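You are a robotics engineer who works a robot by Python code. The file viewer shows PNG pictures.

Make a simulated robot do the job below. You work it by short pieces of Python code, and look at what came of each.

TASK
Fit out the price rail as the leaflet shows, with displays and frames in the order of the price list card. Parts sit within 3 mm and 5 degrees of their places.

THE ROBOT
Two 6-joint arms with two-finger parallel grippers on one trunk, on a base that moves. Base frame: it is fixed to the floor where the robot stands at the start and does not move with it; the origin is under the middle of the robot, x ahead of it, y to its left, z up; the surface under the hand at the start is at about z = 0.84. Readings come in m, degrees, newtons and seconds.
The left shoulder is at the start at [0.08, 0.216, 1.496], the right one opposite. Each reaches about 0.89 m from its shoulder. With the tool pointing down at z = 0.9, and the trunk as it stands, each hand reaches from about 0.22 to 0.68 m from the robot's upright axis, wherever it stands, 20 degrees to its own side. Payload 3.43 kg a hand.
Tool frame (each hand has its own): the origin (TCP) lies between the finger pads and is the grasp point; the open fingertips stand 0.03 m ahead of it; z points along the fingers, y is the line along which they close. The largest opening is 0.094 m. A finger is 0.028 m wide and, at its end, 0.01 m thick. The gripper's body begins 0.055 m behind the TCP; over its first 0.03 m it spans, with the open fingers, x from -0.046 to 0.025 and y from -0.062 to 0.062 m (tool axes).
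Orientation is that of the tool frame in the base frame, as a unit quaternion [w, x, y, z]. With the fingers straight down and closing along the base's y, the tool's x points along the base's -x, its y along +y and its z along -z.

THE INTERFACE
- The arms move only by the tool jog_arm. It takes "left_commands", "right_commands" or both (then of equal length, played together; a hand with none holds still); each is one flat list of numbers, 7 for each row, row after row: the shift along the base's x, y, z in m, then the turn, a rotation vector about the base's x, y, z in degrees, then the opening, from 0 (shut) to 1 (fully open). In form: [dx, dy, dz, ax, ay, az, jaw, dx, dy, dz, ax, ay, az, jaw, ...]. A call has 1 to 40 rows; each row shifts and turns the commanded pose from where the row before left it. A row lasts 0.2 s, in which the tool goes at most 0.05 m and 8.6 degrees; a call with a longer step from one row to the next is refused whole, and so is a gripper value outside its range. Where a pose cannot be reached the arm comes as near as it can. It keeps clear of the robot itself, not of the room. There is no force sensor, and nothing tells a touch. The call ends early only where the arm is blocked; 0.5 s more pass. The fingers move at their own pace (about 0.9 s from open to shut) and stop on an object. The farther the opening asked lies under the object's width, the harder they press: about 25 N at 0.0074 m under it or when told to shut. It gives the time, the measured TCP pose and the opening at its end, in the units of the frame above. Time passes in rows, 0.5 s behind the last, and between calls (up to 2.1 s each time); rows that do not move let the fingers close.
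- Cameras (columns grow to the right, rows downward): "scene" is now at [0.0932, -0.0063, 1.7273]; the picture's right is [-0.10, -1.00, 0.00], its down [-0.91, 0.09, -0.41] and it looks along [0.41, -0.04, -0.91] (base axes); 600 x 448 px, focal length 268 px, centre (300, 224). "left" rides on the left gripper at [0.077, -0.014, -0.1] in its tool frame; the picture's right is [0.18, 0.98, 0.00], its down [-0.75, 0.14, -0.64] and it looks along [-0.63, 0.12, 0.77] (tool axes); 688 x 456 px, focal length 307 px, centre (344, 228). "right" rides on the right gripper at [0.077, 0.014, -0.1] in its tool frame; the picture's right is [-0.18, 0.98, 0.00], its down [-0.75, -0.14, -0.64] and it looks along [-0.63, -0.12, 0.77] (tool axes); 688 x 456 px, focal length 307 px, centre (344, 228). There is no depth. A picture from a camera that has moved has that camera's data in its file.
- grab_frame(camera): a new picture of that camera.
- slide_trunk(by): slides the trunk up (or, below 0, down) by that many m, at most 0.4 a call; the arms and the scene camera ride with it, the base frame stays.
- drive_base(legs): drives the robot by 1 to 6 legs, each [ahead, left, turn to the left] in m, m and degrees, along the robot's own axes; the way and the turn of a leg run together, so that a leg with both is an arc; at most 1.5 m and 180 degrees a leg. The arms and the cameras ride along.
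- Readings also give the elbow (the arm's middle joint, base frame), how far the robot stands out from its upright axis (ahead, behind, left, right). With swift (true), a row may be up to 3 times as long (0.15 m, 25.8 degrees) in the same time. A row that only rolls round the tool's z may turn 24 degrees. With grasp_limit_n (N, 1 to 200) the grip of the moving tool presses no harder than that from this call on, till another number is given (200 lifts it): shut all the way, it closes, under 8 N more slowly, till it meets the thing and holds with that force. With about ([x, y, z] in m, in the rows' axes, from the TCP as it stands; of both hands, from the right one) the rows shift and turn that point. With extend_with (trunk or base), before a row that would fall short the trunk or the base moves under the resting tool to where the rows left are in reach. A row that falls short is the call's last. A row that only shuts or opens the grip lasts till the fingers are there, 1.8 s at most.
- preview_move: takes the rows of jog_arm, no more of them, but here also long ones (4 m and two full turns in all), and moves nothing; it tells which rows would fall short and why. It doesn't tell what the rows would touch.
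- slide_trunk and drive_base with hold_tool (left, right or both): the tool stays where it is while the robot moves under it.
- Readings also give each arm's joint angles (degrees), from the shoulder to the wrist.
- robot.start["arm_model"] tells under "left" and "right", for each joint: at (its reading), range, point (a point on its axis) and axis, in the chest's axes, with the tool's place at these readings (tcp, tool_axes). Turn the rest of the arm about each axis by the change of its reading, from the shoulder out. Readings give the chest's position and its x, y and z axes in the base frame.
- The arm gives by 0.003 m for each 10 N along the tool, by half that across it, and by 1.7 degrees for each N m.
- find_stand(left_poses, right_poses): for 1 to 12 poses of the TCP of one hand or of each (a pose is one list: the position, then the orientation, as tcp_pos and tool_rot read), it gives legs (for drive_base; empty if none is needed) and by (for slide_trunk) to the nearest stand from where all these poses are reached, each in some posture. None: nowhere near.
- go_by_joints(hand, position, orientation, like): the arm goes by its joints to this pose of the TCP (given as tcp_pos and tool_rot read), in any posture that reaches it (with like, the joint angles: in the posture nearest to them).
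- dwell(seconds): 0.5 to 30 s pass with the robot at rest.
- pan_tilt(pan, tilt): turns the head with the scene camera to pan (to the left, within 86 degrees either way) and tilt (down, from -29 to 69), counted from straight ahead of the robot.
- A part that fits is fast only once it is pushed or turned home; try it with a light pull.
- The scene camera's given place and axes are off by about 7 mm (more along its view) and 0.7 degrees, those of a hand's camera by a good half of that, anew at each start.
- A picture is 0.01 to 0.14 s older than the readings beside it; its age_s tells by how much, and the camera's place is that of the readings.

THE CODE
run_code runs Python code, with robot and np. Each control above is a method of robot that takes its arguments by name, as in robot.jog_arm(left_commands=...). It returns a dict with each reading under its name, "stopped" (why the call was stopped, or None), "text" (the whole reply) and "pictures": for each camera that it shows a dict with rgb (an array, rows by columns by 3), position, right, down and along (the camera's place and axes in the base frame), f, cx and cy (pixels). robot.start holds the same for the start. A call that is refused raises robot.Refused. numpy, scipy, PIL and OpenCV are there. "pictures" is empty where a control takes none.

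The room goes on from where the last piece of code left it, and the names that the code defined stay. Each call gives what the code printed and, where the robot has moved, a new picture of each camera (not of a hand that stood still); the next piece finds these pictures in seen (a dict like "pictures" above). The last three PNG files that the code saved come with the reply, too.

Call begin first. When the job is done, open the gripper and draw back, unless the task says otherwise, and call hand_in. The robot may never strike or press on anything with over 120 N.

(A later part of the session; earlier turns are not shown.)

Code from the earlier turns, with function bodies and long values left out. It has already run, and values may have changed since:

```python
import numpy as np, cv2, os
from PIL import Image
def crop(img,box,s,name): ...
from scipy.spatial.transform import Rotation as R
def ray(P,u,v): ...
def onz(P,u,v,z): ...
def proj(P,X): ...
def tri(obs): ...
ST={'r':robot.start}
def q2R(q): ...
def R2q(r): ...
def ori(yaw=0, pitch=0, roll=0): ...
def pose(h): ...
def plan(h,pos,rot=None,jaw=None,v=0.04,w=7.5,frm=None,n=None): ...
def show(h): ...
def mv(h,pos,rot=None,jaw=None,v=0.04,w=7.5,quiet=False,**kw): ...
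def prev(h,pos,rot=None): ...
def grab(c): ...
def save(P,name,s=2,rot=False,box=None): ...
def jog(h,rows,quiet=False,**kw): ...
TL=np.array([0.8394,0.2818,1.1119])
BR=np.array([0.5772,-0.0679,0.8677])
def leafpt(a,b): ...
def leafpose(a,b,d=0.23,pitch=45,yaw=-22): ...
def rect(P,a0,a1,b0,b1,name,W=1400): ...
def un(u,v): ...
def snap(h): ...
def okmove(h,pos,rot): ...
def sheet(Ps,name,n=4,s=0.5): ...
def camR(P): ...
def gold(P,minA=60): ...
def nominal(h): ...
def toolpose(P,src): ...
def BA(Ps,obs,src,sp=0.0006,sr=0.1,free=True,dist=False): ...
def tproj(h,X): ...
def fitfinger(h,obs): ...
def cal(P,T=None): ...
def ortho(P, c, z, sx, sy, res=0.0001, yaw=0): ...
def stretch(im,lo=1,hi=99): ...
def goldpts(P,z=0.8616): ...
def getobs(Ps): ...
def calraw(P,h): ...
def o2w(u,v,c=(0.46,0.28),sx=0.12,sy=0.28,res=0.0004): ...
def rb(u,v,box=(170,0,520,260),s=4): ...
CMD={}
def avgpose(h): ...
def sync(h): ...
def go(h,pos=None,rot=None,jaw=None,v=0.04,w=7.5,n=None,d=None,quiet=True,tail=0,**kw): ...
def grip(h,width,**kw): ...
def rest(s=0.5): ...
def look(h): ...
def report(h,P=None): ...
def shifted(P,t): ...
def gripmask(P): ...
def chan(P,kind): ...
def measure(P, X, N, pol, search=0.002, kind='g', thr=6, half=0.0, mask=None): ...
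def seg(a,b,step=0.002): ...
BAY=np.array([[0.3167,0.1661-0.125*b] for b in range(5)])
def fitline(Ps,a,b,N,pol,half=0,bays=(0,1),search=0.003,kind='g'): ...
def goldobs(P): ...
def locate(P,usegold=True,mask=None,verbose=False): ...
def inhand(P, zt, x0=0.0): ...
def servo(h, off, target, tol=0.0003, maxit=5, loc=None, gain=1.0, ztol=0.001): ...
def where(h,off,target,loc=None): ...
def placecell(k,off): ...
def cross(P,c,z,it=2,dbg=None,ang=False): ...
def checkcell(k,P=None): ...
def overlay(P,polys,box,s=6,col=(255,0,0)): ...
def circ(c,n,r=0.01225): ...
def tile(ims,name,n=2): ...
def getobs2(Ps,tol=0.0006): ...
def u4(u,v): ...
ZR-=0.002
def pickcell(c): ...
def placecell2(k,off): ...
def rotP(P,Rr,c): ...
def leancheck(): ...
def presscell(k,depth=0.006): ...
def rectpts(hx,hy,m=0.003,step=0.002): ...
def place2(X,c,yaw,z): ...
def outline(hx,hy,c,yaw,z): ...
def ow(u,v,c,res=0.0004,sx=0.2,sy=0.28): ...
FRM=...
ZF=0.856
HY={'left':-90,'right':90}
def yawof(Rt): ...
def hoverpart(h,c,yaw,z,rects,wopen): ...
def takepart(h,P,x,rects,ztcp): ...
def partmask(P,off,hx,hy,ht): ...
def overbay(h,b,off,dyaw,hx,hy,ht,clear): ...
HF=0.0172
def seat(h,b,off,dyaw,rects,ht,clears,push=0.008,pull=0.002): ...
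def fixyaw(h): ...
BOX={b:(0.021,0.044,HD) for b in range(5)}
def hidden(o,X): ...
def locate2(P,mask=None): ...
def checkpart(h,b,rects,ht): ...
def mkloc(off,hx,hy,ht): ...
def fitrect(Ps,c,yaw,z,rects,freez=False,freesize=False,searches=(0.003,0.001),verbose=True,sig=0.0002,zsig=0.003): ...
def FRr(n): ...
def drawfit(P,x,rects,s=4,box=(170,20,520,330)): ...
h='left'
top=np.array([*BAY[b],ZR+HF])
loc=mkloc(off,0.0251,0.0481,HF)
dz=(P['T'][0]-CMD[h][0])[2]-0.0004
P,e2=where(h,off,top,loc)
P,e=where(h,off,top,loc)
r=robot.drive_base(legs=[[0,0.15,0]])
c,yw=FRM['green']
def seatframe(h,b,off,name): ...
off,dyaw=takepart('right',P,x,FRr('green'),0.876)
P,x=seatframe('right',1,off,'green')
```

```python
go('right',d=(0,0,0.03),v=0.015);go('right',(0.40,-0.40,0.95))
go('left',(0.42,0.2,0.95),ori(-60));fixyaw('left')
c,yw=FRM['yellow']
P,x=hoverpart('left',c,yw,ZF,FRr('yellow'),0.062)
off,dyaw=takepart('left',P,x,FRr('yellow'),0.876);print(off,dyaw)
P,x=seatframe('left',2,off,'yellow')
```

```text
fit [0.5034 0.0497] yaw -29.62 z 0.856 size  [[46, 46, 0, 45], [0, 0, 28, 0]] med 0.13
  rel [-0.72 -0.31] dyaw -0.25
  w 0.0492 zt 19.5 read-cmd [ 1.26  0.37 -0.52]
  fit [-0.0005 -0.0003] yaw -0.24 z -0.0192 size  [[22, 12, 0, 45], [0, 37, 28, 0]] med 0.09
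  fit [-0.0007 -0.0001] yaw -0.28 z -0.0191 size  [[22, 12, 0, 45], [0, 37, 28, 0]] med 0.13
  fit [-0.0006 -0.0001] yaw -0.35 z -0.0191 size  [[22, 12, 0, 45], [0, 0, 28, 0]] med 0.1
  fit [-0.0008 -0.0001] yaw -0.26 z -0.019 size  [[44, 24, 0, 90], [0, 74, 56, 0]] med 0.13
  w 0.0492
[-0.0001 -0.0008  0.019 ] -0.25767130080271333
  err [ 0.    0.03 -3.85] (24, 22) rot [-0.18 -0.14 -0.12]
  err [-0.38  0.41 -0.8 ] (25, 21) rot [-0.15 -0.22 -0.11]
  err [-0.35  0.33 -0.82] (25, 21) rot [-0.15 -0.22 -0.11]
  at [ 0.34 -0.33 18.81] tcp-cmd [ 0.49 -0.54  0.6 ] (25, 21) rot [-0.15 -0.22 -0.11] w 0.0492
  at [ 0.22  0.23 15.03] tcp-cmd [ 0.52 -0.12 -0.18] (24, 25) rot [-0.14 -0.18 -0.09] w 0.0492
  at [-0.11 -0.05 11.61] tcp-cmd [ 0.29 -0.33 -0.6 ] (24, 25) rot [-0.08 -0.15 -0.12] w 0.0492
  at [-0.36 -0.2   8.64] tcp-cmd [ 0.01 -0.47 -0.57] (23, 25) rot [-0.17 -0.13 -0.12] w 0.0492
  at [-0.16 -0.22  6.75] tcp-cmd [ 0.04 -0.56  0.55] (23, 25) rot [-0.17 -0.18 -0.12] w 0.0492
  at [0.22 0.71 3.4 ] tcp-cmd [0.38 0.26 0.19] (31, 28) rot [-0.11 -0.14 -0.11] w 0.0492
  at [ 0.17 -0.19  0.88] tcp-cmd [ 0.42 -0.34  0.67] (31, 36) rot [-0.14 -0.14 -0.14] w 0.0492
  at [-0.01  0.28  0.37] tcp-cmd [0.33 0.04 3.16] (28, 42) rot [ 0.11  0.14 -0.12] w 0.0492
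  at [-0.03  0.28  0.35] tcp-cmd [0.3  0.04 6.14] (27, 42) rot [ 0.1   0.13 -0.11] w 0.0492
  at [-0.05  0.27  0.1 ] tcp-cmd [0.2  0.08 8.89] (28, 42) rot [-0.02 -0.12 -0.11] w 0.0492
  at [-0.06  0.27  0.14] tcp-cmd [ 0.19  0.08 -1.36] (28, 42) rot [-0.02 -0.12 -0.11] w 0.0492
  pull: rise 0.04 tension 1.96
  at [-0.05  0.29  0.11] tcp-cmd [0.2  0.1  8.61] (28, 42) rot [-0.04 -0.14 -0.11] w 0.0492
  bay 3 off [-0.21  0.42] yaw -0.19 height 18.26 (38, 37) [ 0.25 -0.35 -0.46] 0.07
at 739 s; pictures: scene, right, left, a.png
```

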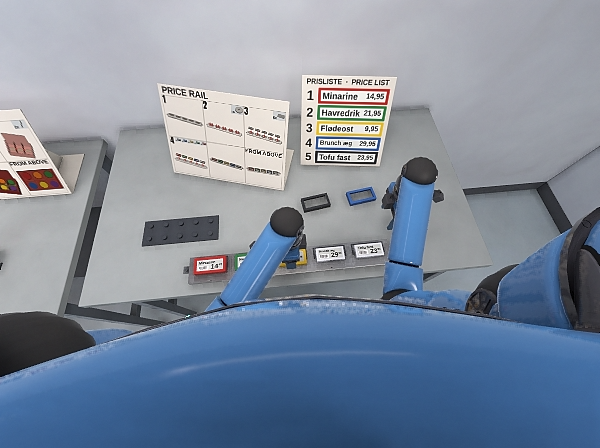

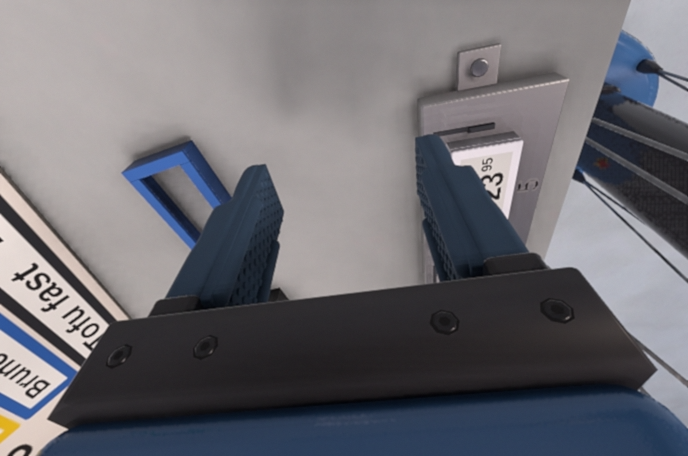

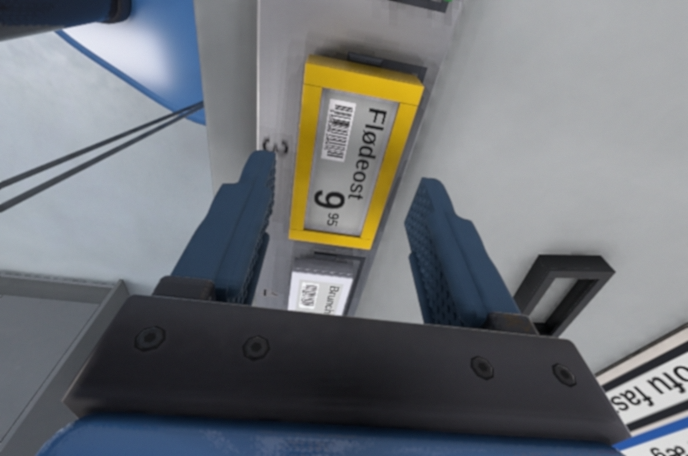

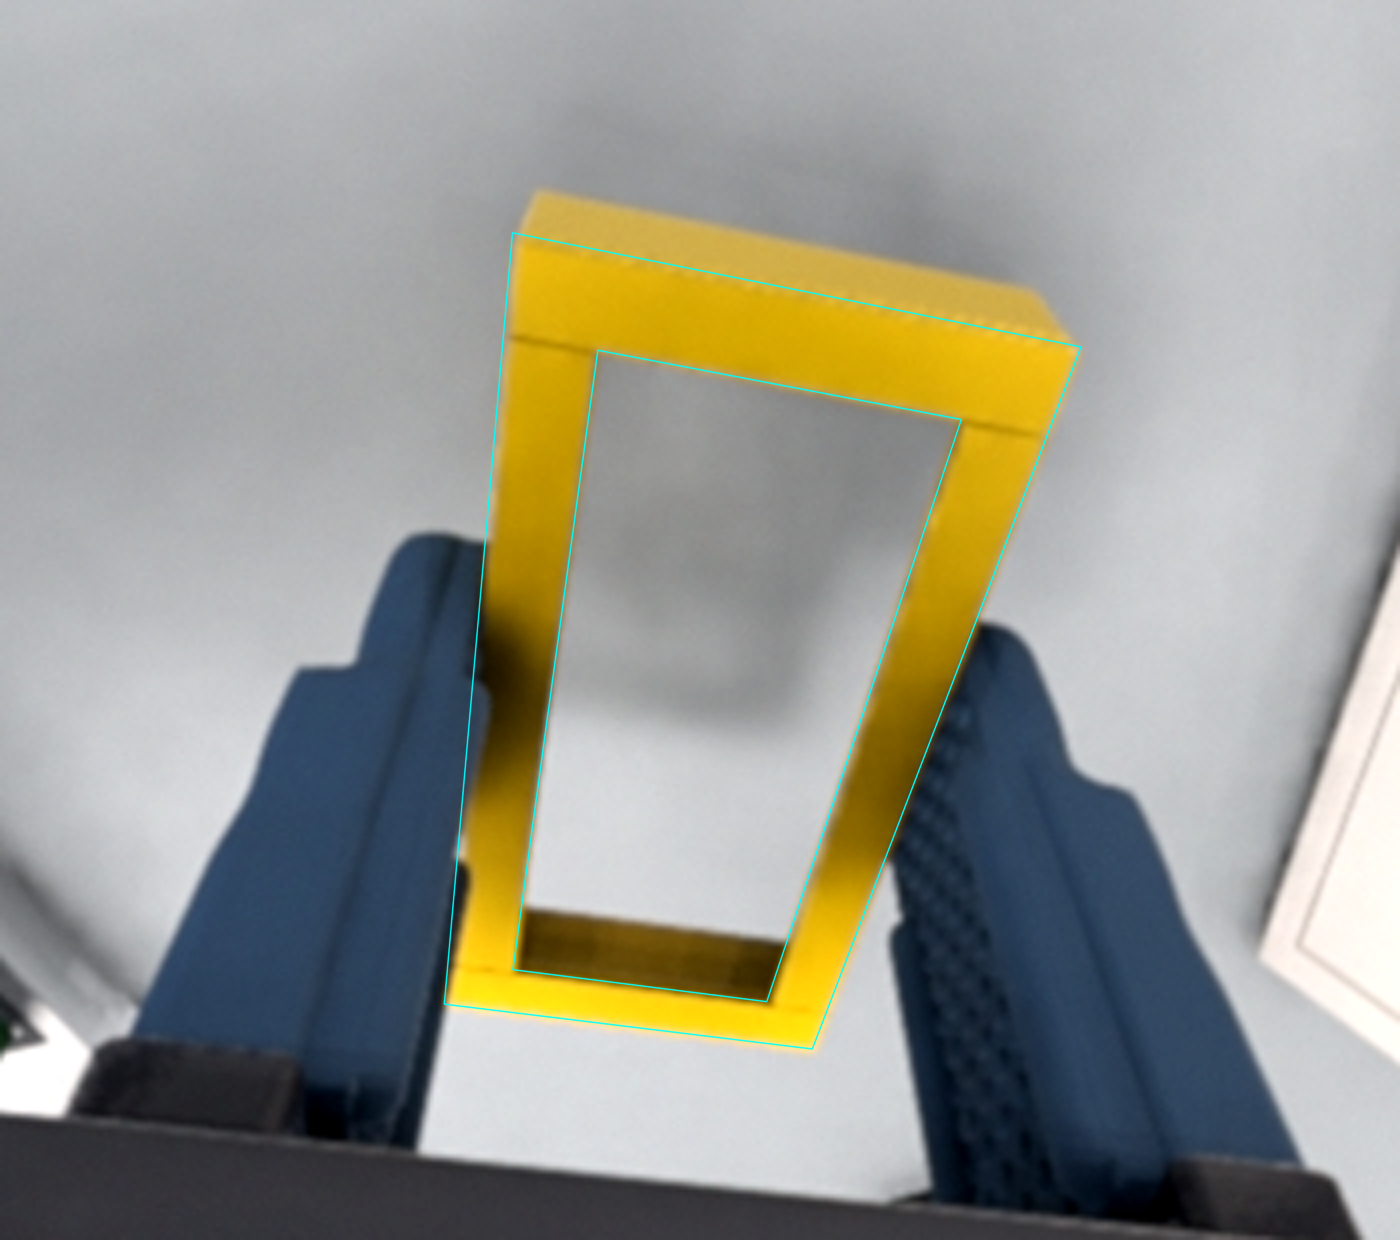

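```python
go('left',d=(0,0,0.03),v=0.015);go('left',(0.38,0.28,0.95))
c,yw=FRM['blue']
P,x=hoverpart('right',c,yw,ZF,FRr('blue'),0.062)
off,dyaw=takepart('right',P,x,FRr('blue'),0.876);print(off,dyaw)
P,x=seatframe('right',3,off,'blue')
c,yw=FRM['black']
P,x=hoverpart('right',c,yw,ZF,FRr('black'),0.062)
Image.fromarray(drawfit(P,x,FRr('black'),3,(160,20,620,330))).save('b.png')
```

```text
fit [ 0.5257 -0.3524] yaw 8.04 z 0.856 size  [[46, 46, 45, 0], [0, 0, 0, 28]] med 0.12
  rel [-1.02  1.33] dyaw -0.04
  fit [ 0.5259 -0.3521] yaw 8.06 z 0.856 size  [[46, 46, 45, 0], [0, 0, 0, 28]] med 0.11
  rel [-0.15  0.93] dyaw -0.04
  w 0.0494 zt 20.8 read-cmd [ 1.27 -0.09  0.67]
  fit [ 0.0001 -0.0002] yaw 0.1 z -0.0192 size  [[22, 13, 45, 0], [0, 0, 0, 28]] med 0.07
  fit [ 0.0001 -0.0003] yaw 0.07 z -0.0192 size  [[22, 13, 45, 0], [0, 0, 0, 28]] med 0.09
  fit [-0.0001 -0.0005] yaw 0.37 z -0.0184 size  [[22, 13, 45, 0], [0, 0, 0, 28]] med 0.19
  fit [ 0.     -0.0003] yaw 0.16 z -0.0189 size  [[44, 26, 89, 0], [0, 0, 0, 56]] med 0.14
  w 0.0494
[ 0.0003 -0.      0.0189] 0.1572939569148717
  err [-1.    1.73 -4.05] (11, 14) rot [ 0.02 -0.13  0.14]
  err [-0.48  0.52 -0.96] (11, 14) rot [-0.04 -0.13  0.13]
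  err [-0.52  0.52 -0.62] (11, 14) rot [-0.03 -0.13  0.13]
  err [ 0.18 -0.61 -0.31] (11, 14) rot [-0.01 -0.14  0.16]
  err [0.28 0.42 0.33] (11, 14) rot [ 0.01 -0.12  0.21]
  err [0.13 0.37 0.34] (11, 14) rot [ 0.01 -0.13  0.22]
  at [-0.13 -0.36 17.66] tcp-cmd [ 0.75 -1.92  0.02] (11, 14) rot [ 0.01 -0.13  0.22] w 0.0494
  at [ 0.35  0.39 14.94] tcp-cmd [ 1.18 -1.31  0.31] (11, 14) rot [ 0.02 -0.13  0.13] w 0.0494
  at [ 0.29  0.44 14.3 ] tcp-cmd [ 1.23 -0.94  2.66] (12, 14) rot [-0.46 -0.22  0.14] w 0.0494
Traceback (most recent call last):
  File "code74", line 6, in <module>
    P,x=seatframe('right',3,off,'blue')
        ~~~~~~~~~^^^^^^^^^^^^^^^^^^^^^^
  File "code72", line 14, in seatframe
    assert not(e[2]>0.002 and d_>0.0025),'caught'
           ^^^^^^^^^^^^^^^^^^^^^^^^^^^^^
AssertionError: caught
at 758 s; pictures: scene, right, left, a.png
```

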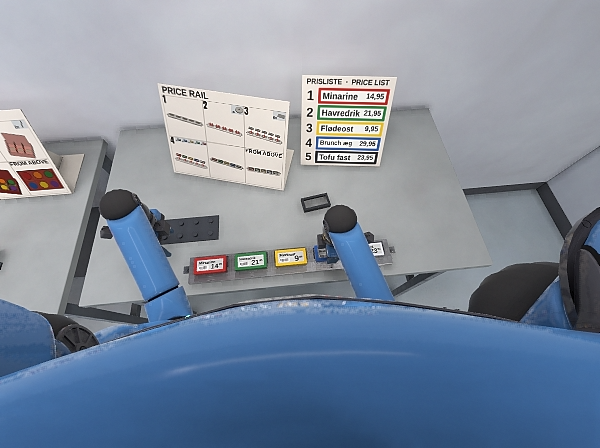

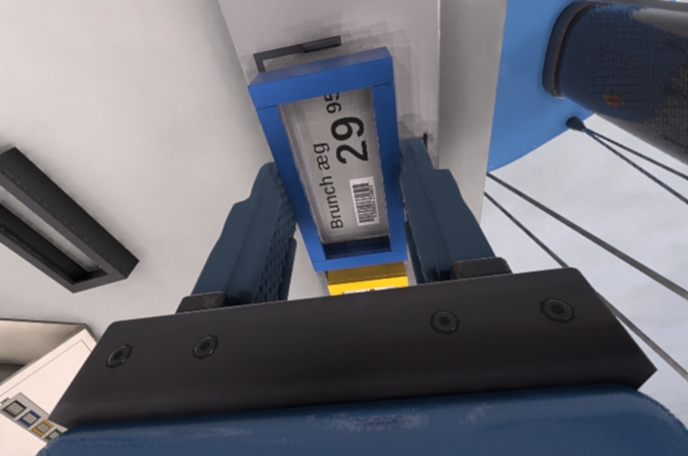

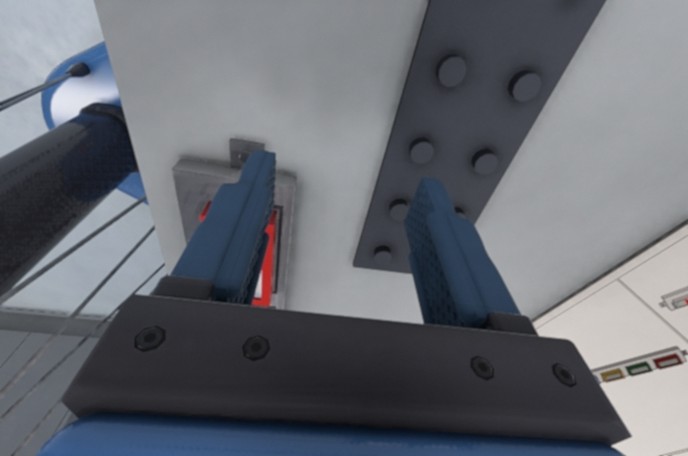

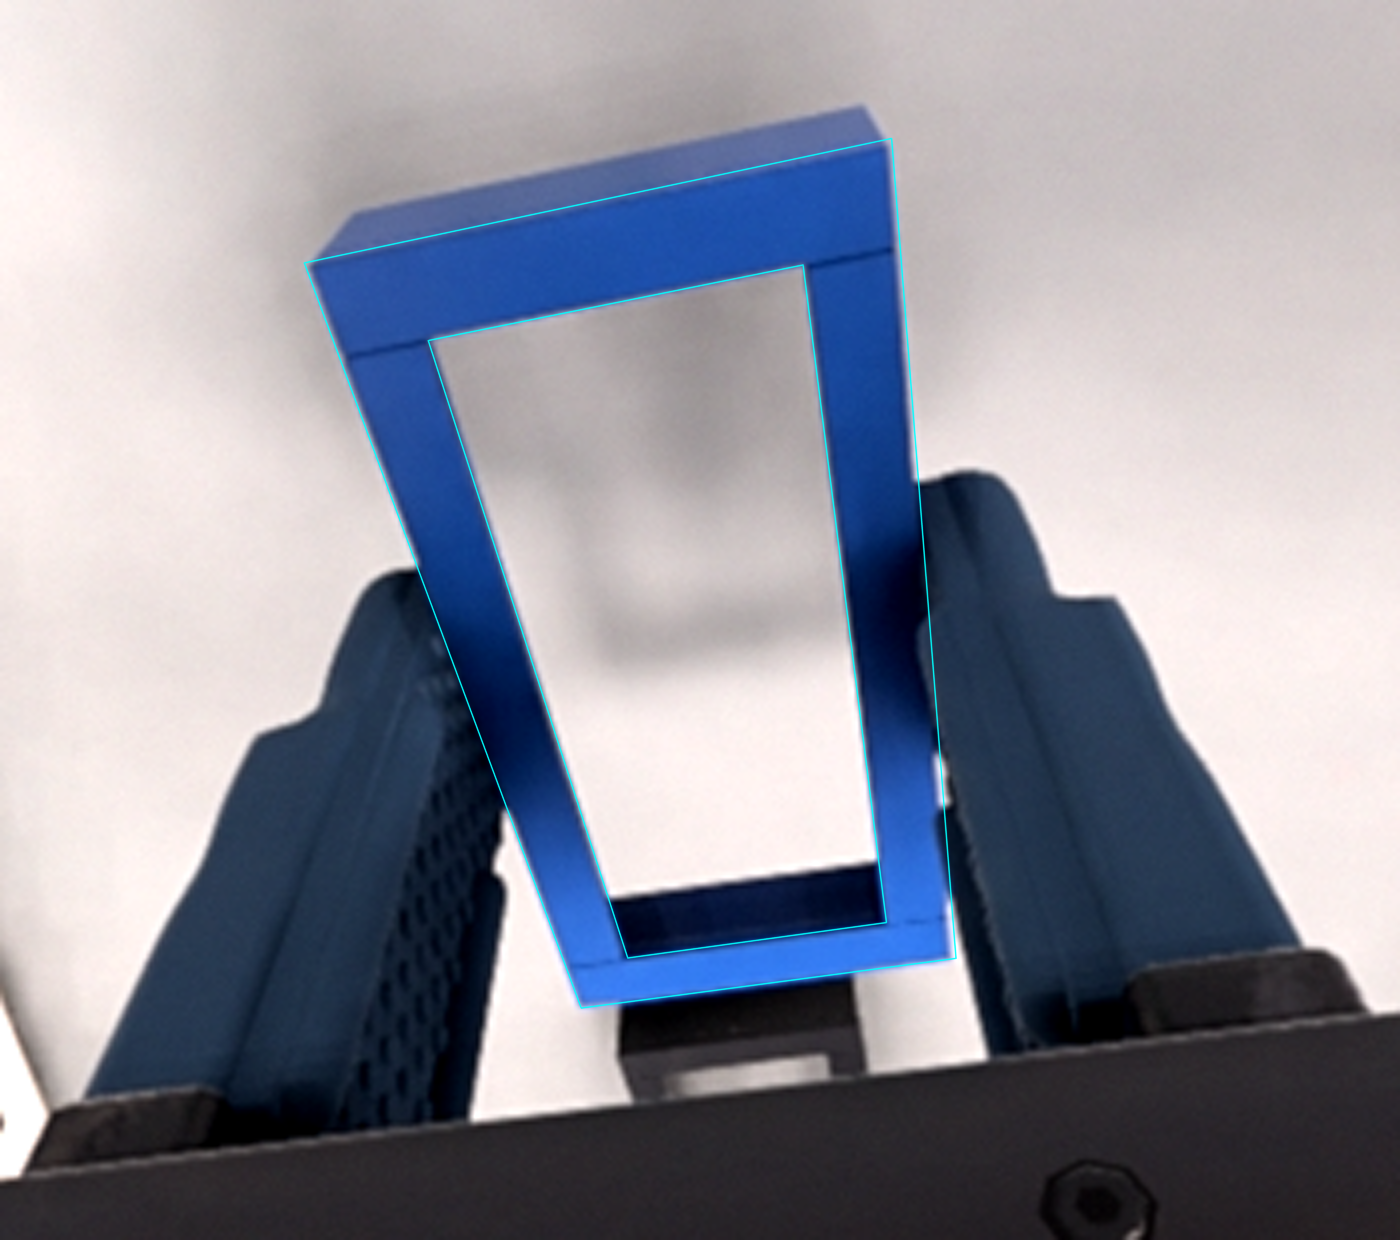

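```python
def seatframe2(h,b,off,name):
    off=off.copy();off[1]=-0.0004 if h=='left' else -0.0002
    top=np.array([*BAY[b],ZR+0.0178])+[0,0.00028 if h=='left' else -0.00028,0];loc=mkloc(off,0.0251,0.0481,HF)
    P,err=servo(h,off,top+[0,0,0.0165],tol=0.00035,ztol=0.0012,gain=0.5,maxit=8,loc=loc)
    assert np.hypot(*err[:2])<0.0009
    P,e=where(h,off,top,loc);z0=(P['T'][0]-CMD[h][0])[2]
    for i in range(14):
        k=0.3 if e[2]>0.002 else 0
        go(h,d=(-e[0]*k,-e[1]*k,-0.003),v=0.003);P,e=where(h,off,top,loc)
        d_=(P['T'][0]-CMD[h][0])[2]-z0
        assert not(e[2]>0.002 and d_>0.0022),'caught'
        if d_>0.007: break
    go(h,d=(0,0,d_+0.002),v=0.002,tail=1);P,e2=where(h,off,top,loc)
    print('  pull: rise',round((e2[2]-e[2])*1000,2),'tension',round((z0-(P['T'][0]-CMD[h][0])[2])*1000,2))
    go(h,d=(0,0,-0.010),v=0.002,tail=2);P,e=where(h,off,top,loc)
    go(h,d=(0,0,0.006),v=0.003);grip(h,0.064);go(h,d=(0,0,0.03),v=0.008)
    BOX[b]=(0.0251,0.0481,0.0175)
    return checkpart(h,b,FRr(name),0.0175)
go('right',d=(0,0,0.005),v=0.003)
go('right',d=(0,-0.0004,0),rot=R.from_euler('z',-0.15,degrees=True)*CMD['right'][1])
P=look('right');Q=cal(P['raw'],(np.zeros(3),ori(90)));xh=fitrect([Q],(0,0),0,-0.0189,FRr('blue'),True,zsig=0.0001)
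P,x=seatframe2('right',3,off,'blue')
```

```text
fit [-0.0001 -0.0004] yaw 0.05 z -0.0186 size  [[22, 13, 45, 0], [0, 0, 0, 28]] med 0.12
  err [-0.44  0.43  0.23] (11, 14) rot [ 0.08 -0.14 -0.18]
  err [ 0.34  0.31 -0.28] (11, 14) rot [ 0.06 -0.07 -0.2 ]
  err [ 0.4  -0.68  0.26] (11, 14) rot [-0.01 -0.13 -0.17]
  err [ 0.27 -0.72  0.26] (11, 14) rot [ 0.08 -0.14 -0.17]
  err [ 0.19  0.32 -0.35] (11, 14) rot [ 0.1  -0.13 -0.12]
  err [ 0.06  0.27 -0.29] (11, 14) rot [ 0.1  -0.13 -0.12]
  at [-0.06 -0.27 16.79] tcp-cmd [ 0.55 -1.55  0.4 ] (11, 14) rot [ 0.1  -0.13 -0.12] w 0.0494
  at [ 0.19 -0.21 14.53] tcp-cmd [ 0.77 -1.57  1.13] (12, 14) rot [ 0.09 -0.15 -0.18] w 0.0494
  at [ 3.05 -0.18 11.03] tcp-cmd [ 3.69 -1.59  0.64] (5, 14) rot [ 0.07 -0.13 -0.17] w 0.0494
  at [-0.63  0.17  7.53] tcp-cmd [ 0.88 -1.26  0.14] (13, 14) rot [-0.03 -0.29 -0.1 ] w 0.0494
  at [-0.62  0.14  4.12] tcp-cmd [ 0.75 -1.28 -0.27] (22, 14) rot [ 0.08 -0.13 -0.16] w 0.0494
  at [-0.41  0.19  1.24] tcp-cmd [ 0.76 -1.18 -0.16] (20, 28) rot [ 0.05 -0.15 -0.14] w 0.0494
  at [-0.02 -0.06  0.1 ] tcp-cmd [ 1.14 -1.43  1.7 ] (15, 18) rot [ 0.05 -0.2  -0.17] w 0.0494
  at [ 0.   -0.05  0.08] tcp-cmd [ 1.16 -1.42  4.69] (14, 17) rot [ 0.05 -0.21 -0.18] w 0.0494
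  at [-0.03 -0.05  0.11] tcp-cmd [ 1.11 -1.41  7.72] (13, 16) rot [ 0.01 -0.25 -0.18] w 0.0494
  at [ 0.01 -0.06  0.06] tcp-cmd [ 1.18 -1.45 -1.65] (15, 19) rot [ 0.1  -0.15 -0.17] w 0.0494
  pull: rise -0.05 tension 2.05
  at [-0.01 -0.04  0.05] tcp-cmd [ 1.12 -1.4   8.34] (13, 16) rot [ 0.   -0.28 -0.18] w 0.0494
  bay 4 off [-0.03 -0.36] yaw -0.38 height 18.2 (24, 28) [-1.24  0.07  0.07] 0.03
at 772 s; pictures: scene, right
```

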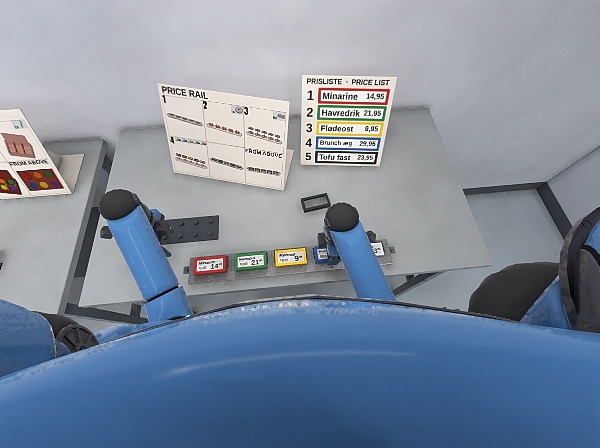

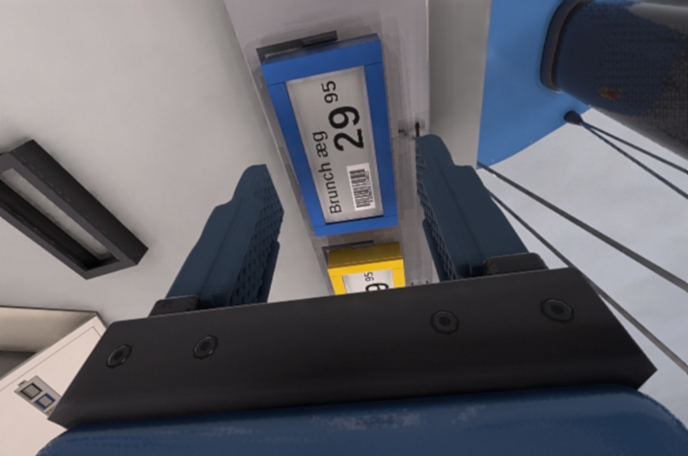

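```python
fixyaw('right')
c,yw=FRM['black']
P,x=hoverpart('right',c,yw,ZF,FRr('black'),0.062)
Image.fromarray(drawfit(P,x,FRr('black'),3,(160,20,620,330))).save('b.png')
off,dyaw=takepart('right',P,x,FRr('black'),0.876);print(off,dyaw)
```

```text
fit [ 0.516  -0.1875] yaw 8.73 z 0.856 size  [[46, 46, 45, 0], [0, 0, 0, 27]] med 0.14
  rel [-1.05  0.9 ] dyaw 0.0
  fit [ 0.5156 -0.1878] yaw 8.64 z 0.856 size  [[46, 46, 45, 0], [0, 0, 0, 27]] med 0.14
  rel [-0.61  1.04] dyaw -0.0
  fit [ 0.5153 -0.1874] yaw 8.72 z 0.856 size  [[46, 46, 45, 0], [0, 0, 0, 27]] med 0.14
  rel [-0.77 -0.21] dyaw 0.01
  w 0.0493 zt 21.2 read-cmd [0.67 0.75 1.08]
  fit [ 0.0001 -0.0009] yaw 0.04 z -0.0199 size  [[20, 13, 45, 0], [0, 0, 0, 27]] med 0.08
  fit [ 0.0001 -0.0009] yaw 0.05 z -0.0199 size  [[22, 13, 45, 0], [0, 0, 0, 28]] med 0.07
  fit [ 0.0001 -0.001 ] yaw 0.04 z -0.0199 size  [[22, 13, 45, 0], [0, 0, 0, 28]] med 0.08
  fit [ 0.0001 -0.001 ] yaw 0.05 z -0.0199 size  [[44, 26, 90, 0], [0, 0, 0, 56]] med 0.08
  w 0.0493
[ 0.001  -0.0001  0.0199] 0.0502826743580954
at 781 s; pictures: scene, right, b.png, a.png
```

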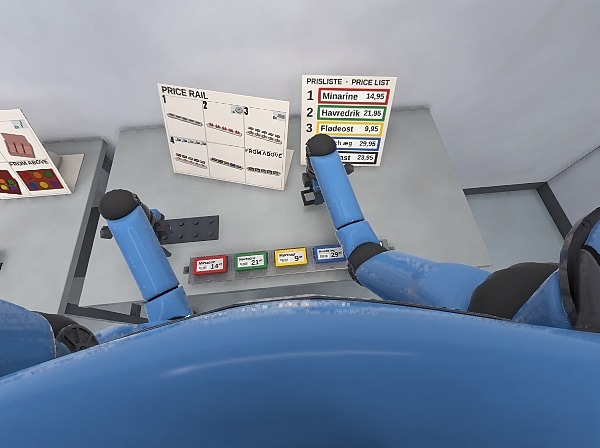

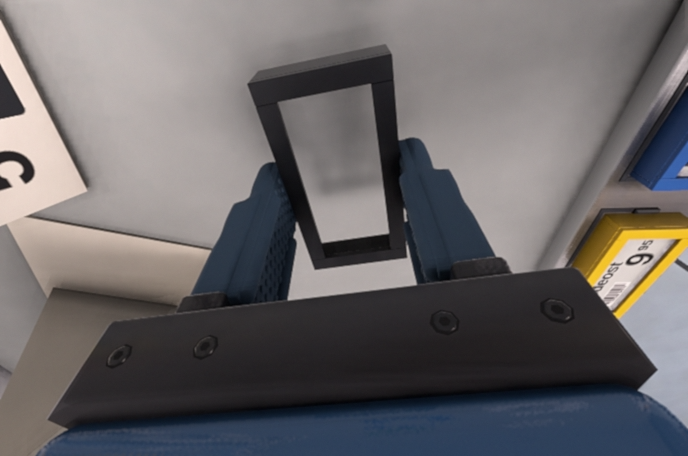

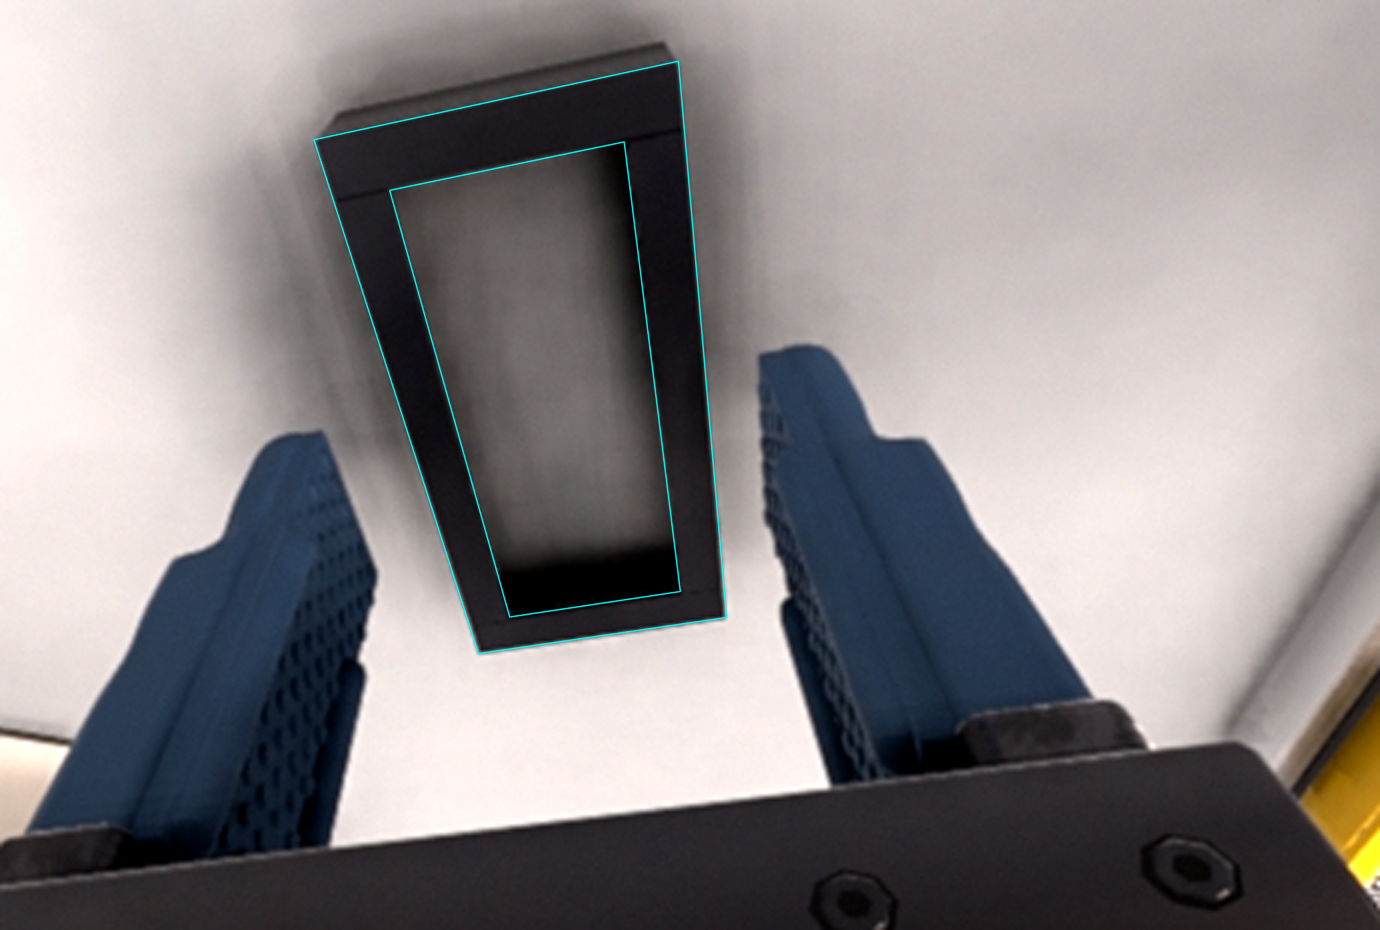

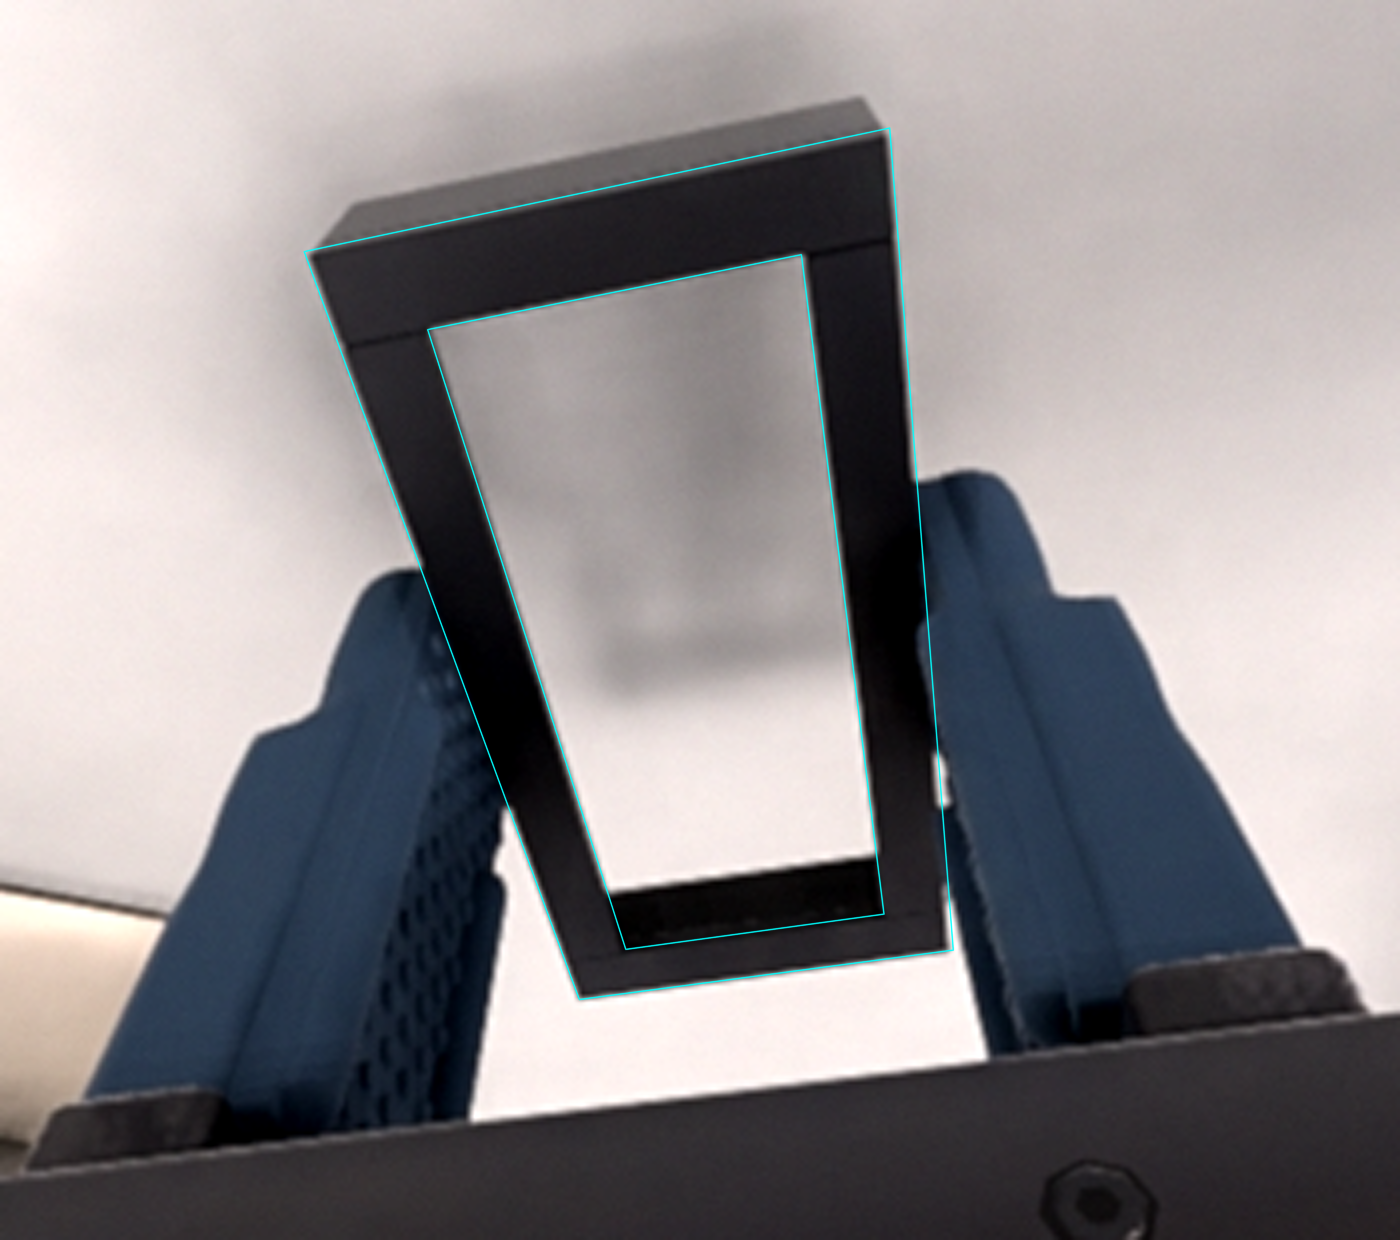

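```python
h='right';fixyaw(h);go(h,d=(-0.03,0,0.012))
top=np.array([*BAY[4],ZR+0.0178]);ro=ori(90);o=ro.apply(off)
go(h,top-o+[0,0,0.045],ro);fixyaw(h);go(h,top-o+[0,0,0.019],ro,v=0.008)
P,x=seatframe2('right',4,off,'black')
```

```text
err [-0.79  0.8  -2.02] (11, 14) rot [ 0.26 -0.12 -0.04]
  err [ 0.06  0.77 -2.25] (11, 14) rot [ 0.32 -0.13 -0.07]
  err [-0.37  0.01 -0.75] (11, 14) rot [ 0.31 -0.14 -0.08]
  err [-0.44  0.11 -0.74] (11, 14) rot [ 0.28 -0.09 -0.08]
  err [ 0.11  0.06 -0.3 ] (11, 14) rot [ 0.31 -0.14 -0.08]
  at [-0.11 -0.06 16.8 ] tcp-cmd [ 0.5  -1.29  0.68] (11, 14) rot [ 0.31 -0.14 -0.08] w 0.0493
  at [ 0.42  0.02 12.93] tcp-cmd [ 1.01 -1.21 -0.18] (12, 14) rot [ 0.26 -0.11 -0.04] w 0.0493
  at [-0.61  0.1  10.57] tcp-cmd [ 0.1  -1.14  0.46] (13, 14) rot [ 0.29 -0.13 -0.05] w 0.0493
  at [-0.23  0.21  6.94] tcp-cmd [ 0.29 -1.   -0.17] (15, 14) rot [ 0.28 -0.12 -0.04] w 0.0493
  at [2.14 0.22 4.19] tcp-cmd [ 2.58 -0.92  0.07] (0, 14) rot [ 0.29 -0.15 -0.03] w 0.0493
  at [-0.74  0.33  2.04] tcp-cmd [ 0.33 -0.76  0.92] (22, 28) rot [ 0.32 -0.2  -0.01] w 0.0493
  at [-0.03 -0.08  0.15] tcp-cmd [ 0.92 -0.93  2.03] (19, 28) rot [-0.1   0.11 -0.01] w 0.0493
  at [-0.03 -0.08  0.13] tcp-cmd [ 0.92 -0.93  5.  ] (19, 28) rot [-0.09  0.09 -0.01] w 0.0493
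  at [-0.03 -0.07  0.03] tcp-cmd [ 0.9  -0.93  7.91] (19, 28) rot [-0.06  0.03 -0.01] w 0.0493
  at [ 0.   -0.1   0.02] tcp-cmd [ 0.95 -0.99 -1.33] (19, 28) rot [ 0.    0.1  -0.01] w 0.0493
  pull: rise -0.01 tension 2.01
  at [-0.01 -0.1   0.08] tcp-cmd [ 0.94 -0.95  8.73] (19, 28) rot [-0.1   0.08  0.  ] w 0.0493
  bay 5 off [ 0.03 -0.25] yaw -0.15 height 17.81 (24, 28) [-0.74 -0.95 -0.12] 0.05
at 798 s; pictures: scene, right
```

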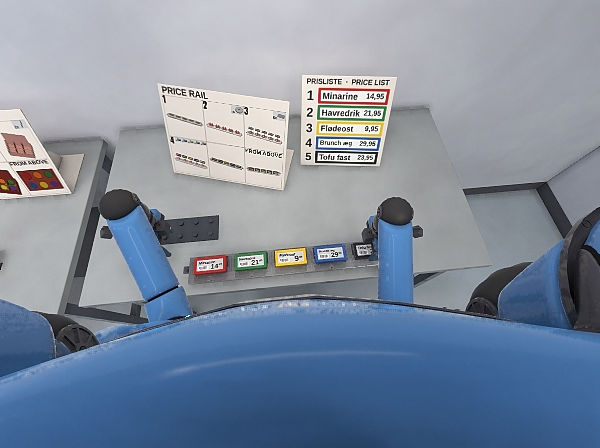

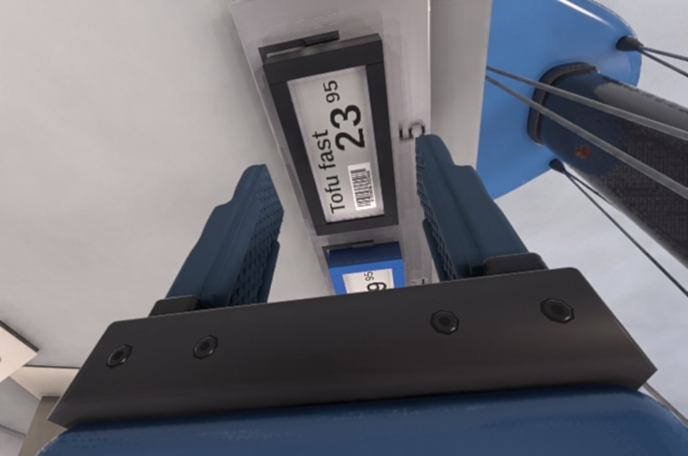

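```python
names=['red','green','yellow','blue','black'];ims={}
go('right',d=(0,0,0.025),jaw=1,v=0.015);go('right',(0.345,BAY[4][1]-0.01,0.935),ori(0))
for b in (4,3,2):
    go('right',(0.345,BAY[b][1]-0.01,0.935));P,x=checkpart('right',b,FRr(names[b]),0.0175);ims[b]=stretch(ortho(P,BAY[b],ZR+0.0175,0.1,0.125,0.0003))
go('right',(0.40,-0.45,0.97),ori(0,10));go('right',(0.40,-0.52,1.05),ori(0,25))
go('left',(0.345,BAY[0][1]+0.01,0.935),ori(0),jaw=1)
for b in (0,1):
    go('left',(0.345,BAY[b][1]+0.01,0.935));P,x=checkpart('left',b,FRr(names[b]),0.0175);ims[b]=stretch(ortho(P,BAY[b],ZR+0.0175,0.1,0.125,0.0003))
go('left',(0.40,0.30,0.97),ori(0,10));go('left',(0.40,0.38,1.05),ori(0,25))
tile([ims[b] for b in range(5)],'a.png',5)
rest(2.0);show('left');show('right')
S=grab('scene');crop(S['rgb'],(130,60,430,310),4.5,'b.png')
for X,nm in ((TL,'leaflet TL'),(BR,'leaflet BR')): print(nm,proj(S,X))
```

```text
bay 5 off [-0.62 -0.33] yaw -0.15 height 18.11 (11, 14) [-0.33 -0.7  -0.21] 0.08
  bay 4 off [-0.21  0.03] yaw -0.43 height 17.35 (22, 28) [-1.42  0.23 -0.1 ] 0.07
  bay 3 off [-0.23  0.07] yaw -0.26 height 17.44 (22, 28) [-0.43  0.05 -0.98] 0.07
  bay 1 off [-0.59  0.23] yaw 0.11 height 18.3 (8, 14) [-0.42  0.29 -0.12] 0.07
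  bay 2 off [-0.05 -0.04] yaw 0.08 height 16.93 (22, 28) [ 0.44 -0.55  0.5 ] 0.08
left t 819.1 pos [0.4001 0.3817 1.0511] rpy [-0.27 25.07  0.18] w 0.0939 J [42.8, 6.6, 0.0, 119.5, 17.4, -106.5, -34.5] stop None
right t 819.1 pos [ 0.4018 -0.5213  1.0516] rpy [ 0.22 25.07  0.07] w 0.0939 J [40.8, 5.9, 0.0, 120.3, 17.0, -106.2, -33.5] stop None
leaflet TL [157.873   82.4967]
leaflet BR [282.5478 189.4719]
at 819 s; pictures: scene, right, left, b.png
```

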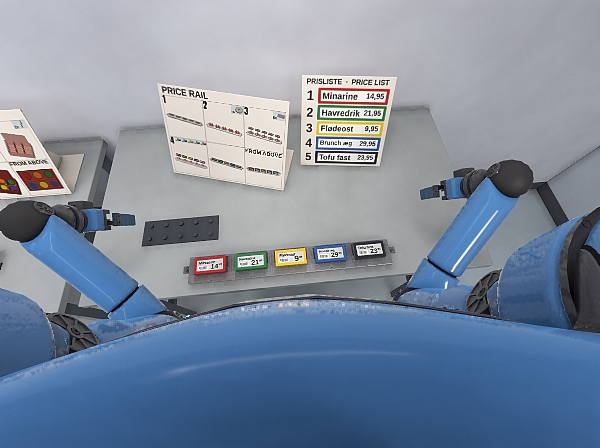

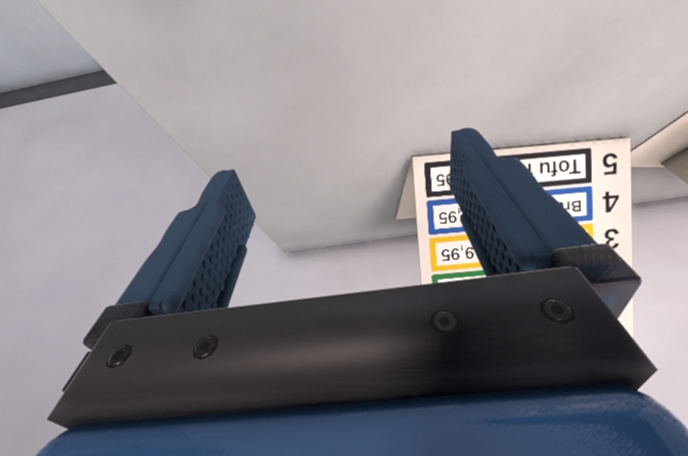

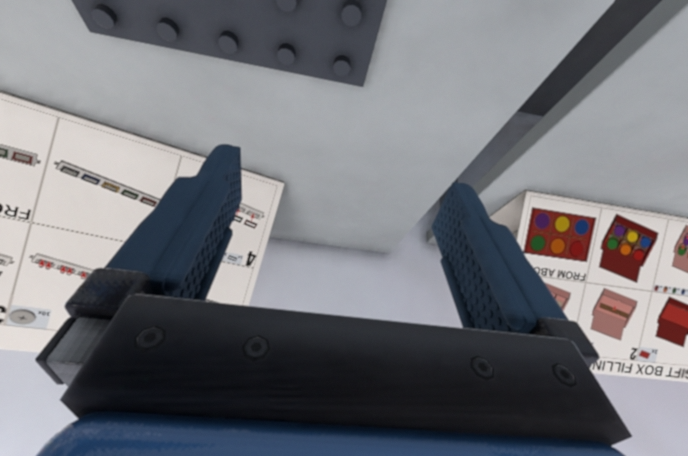

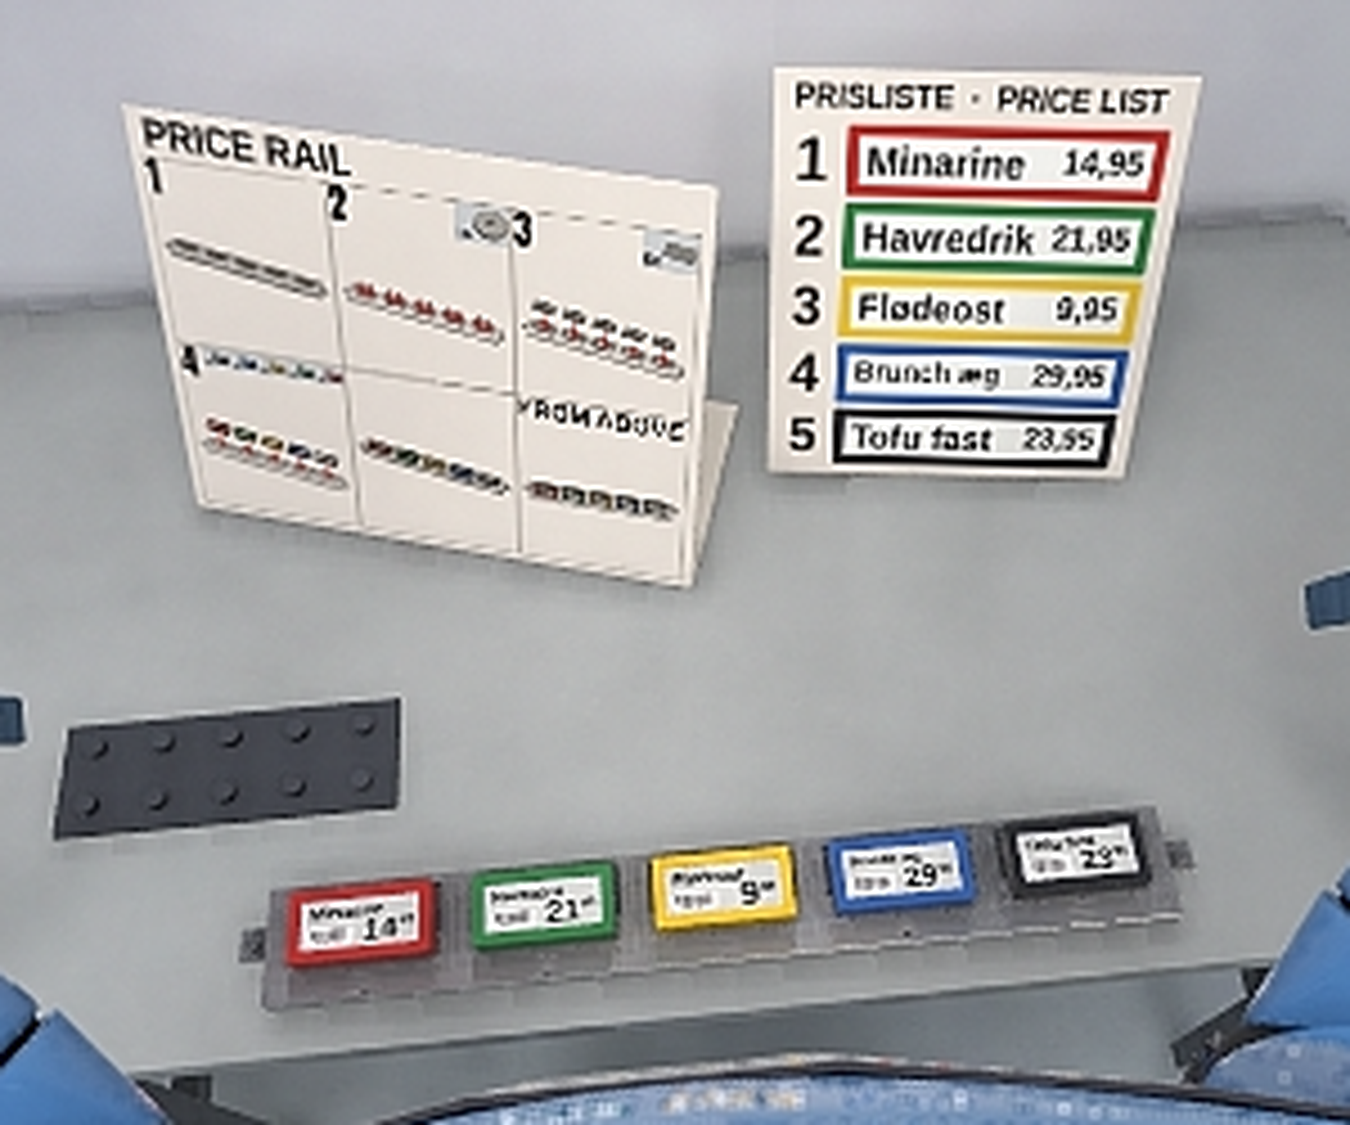

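Request:
hand_in()

```text
Handed in.
```

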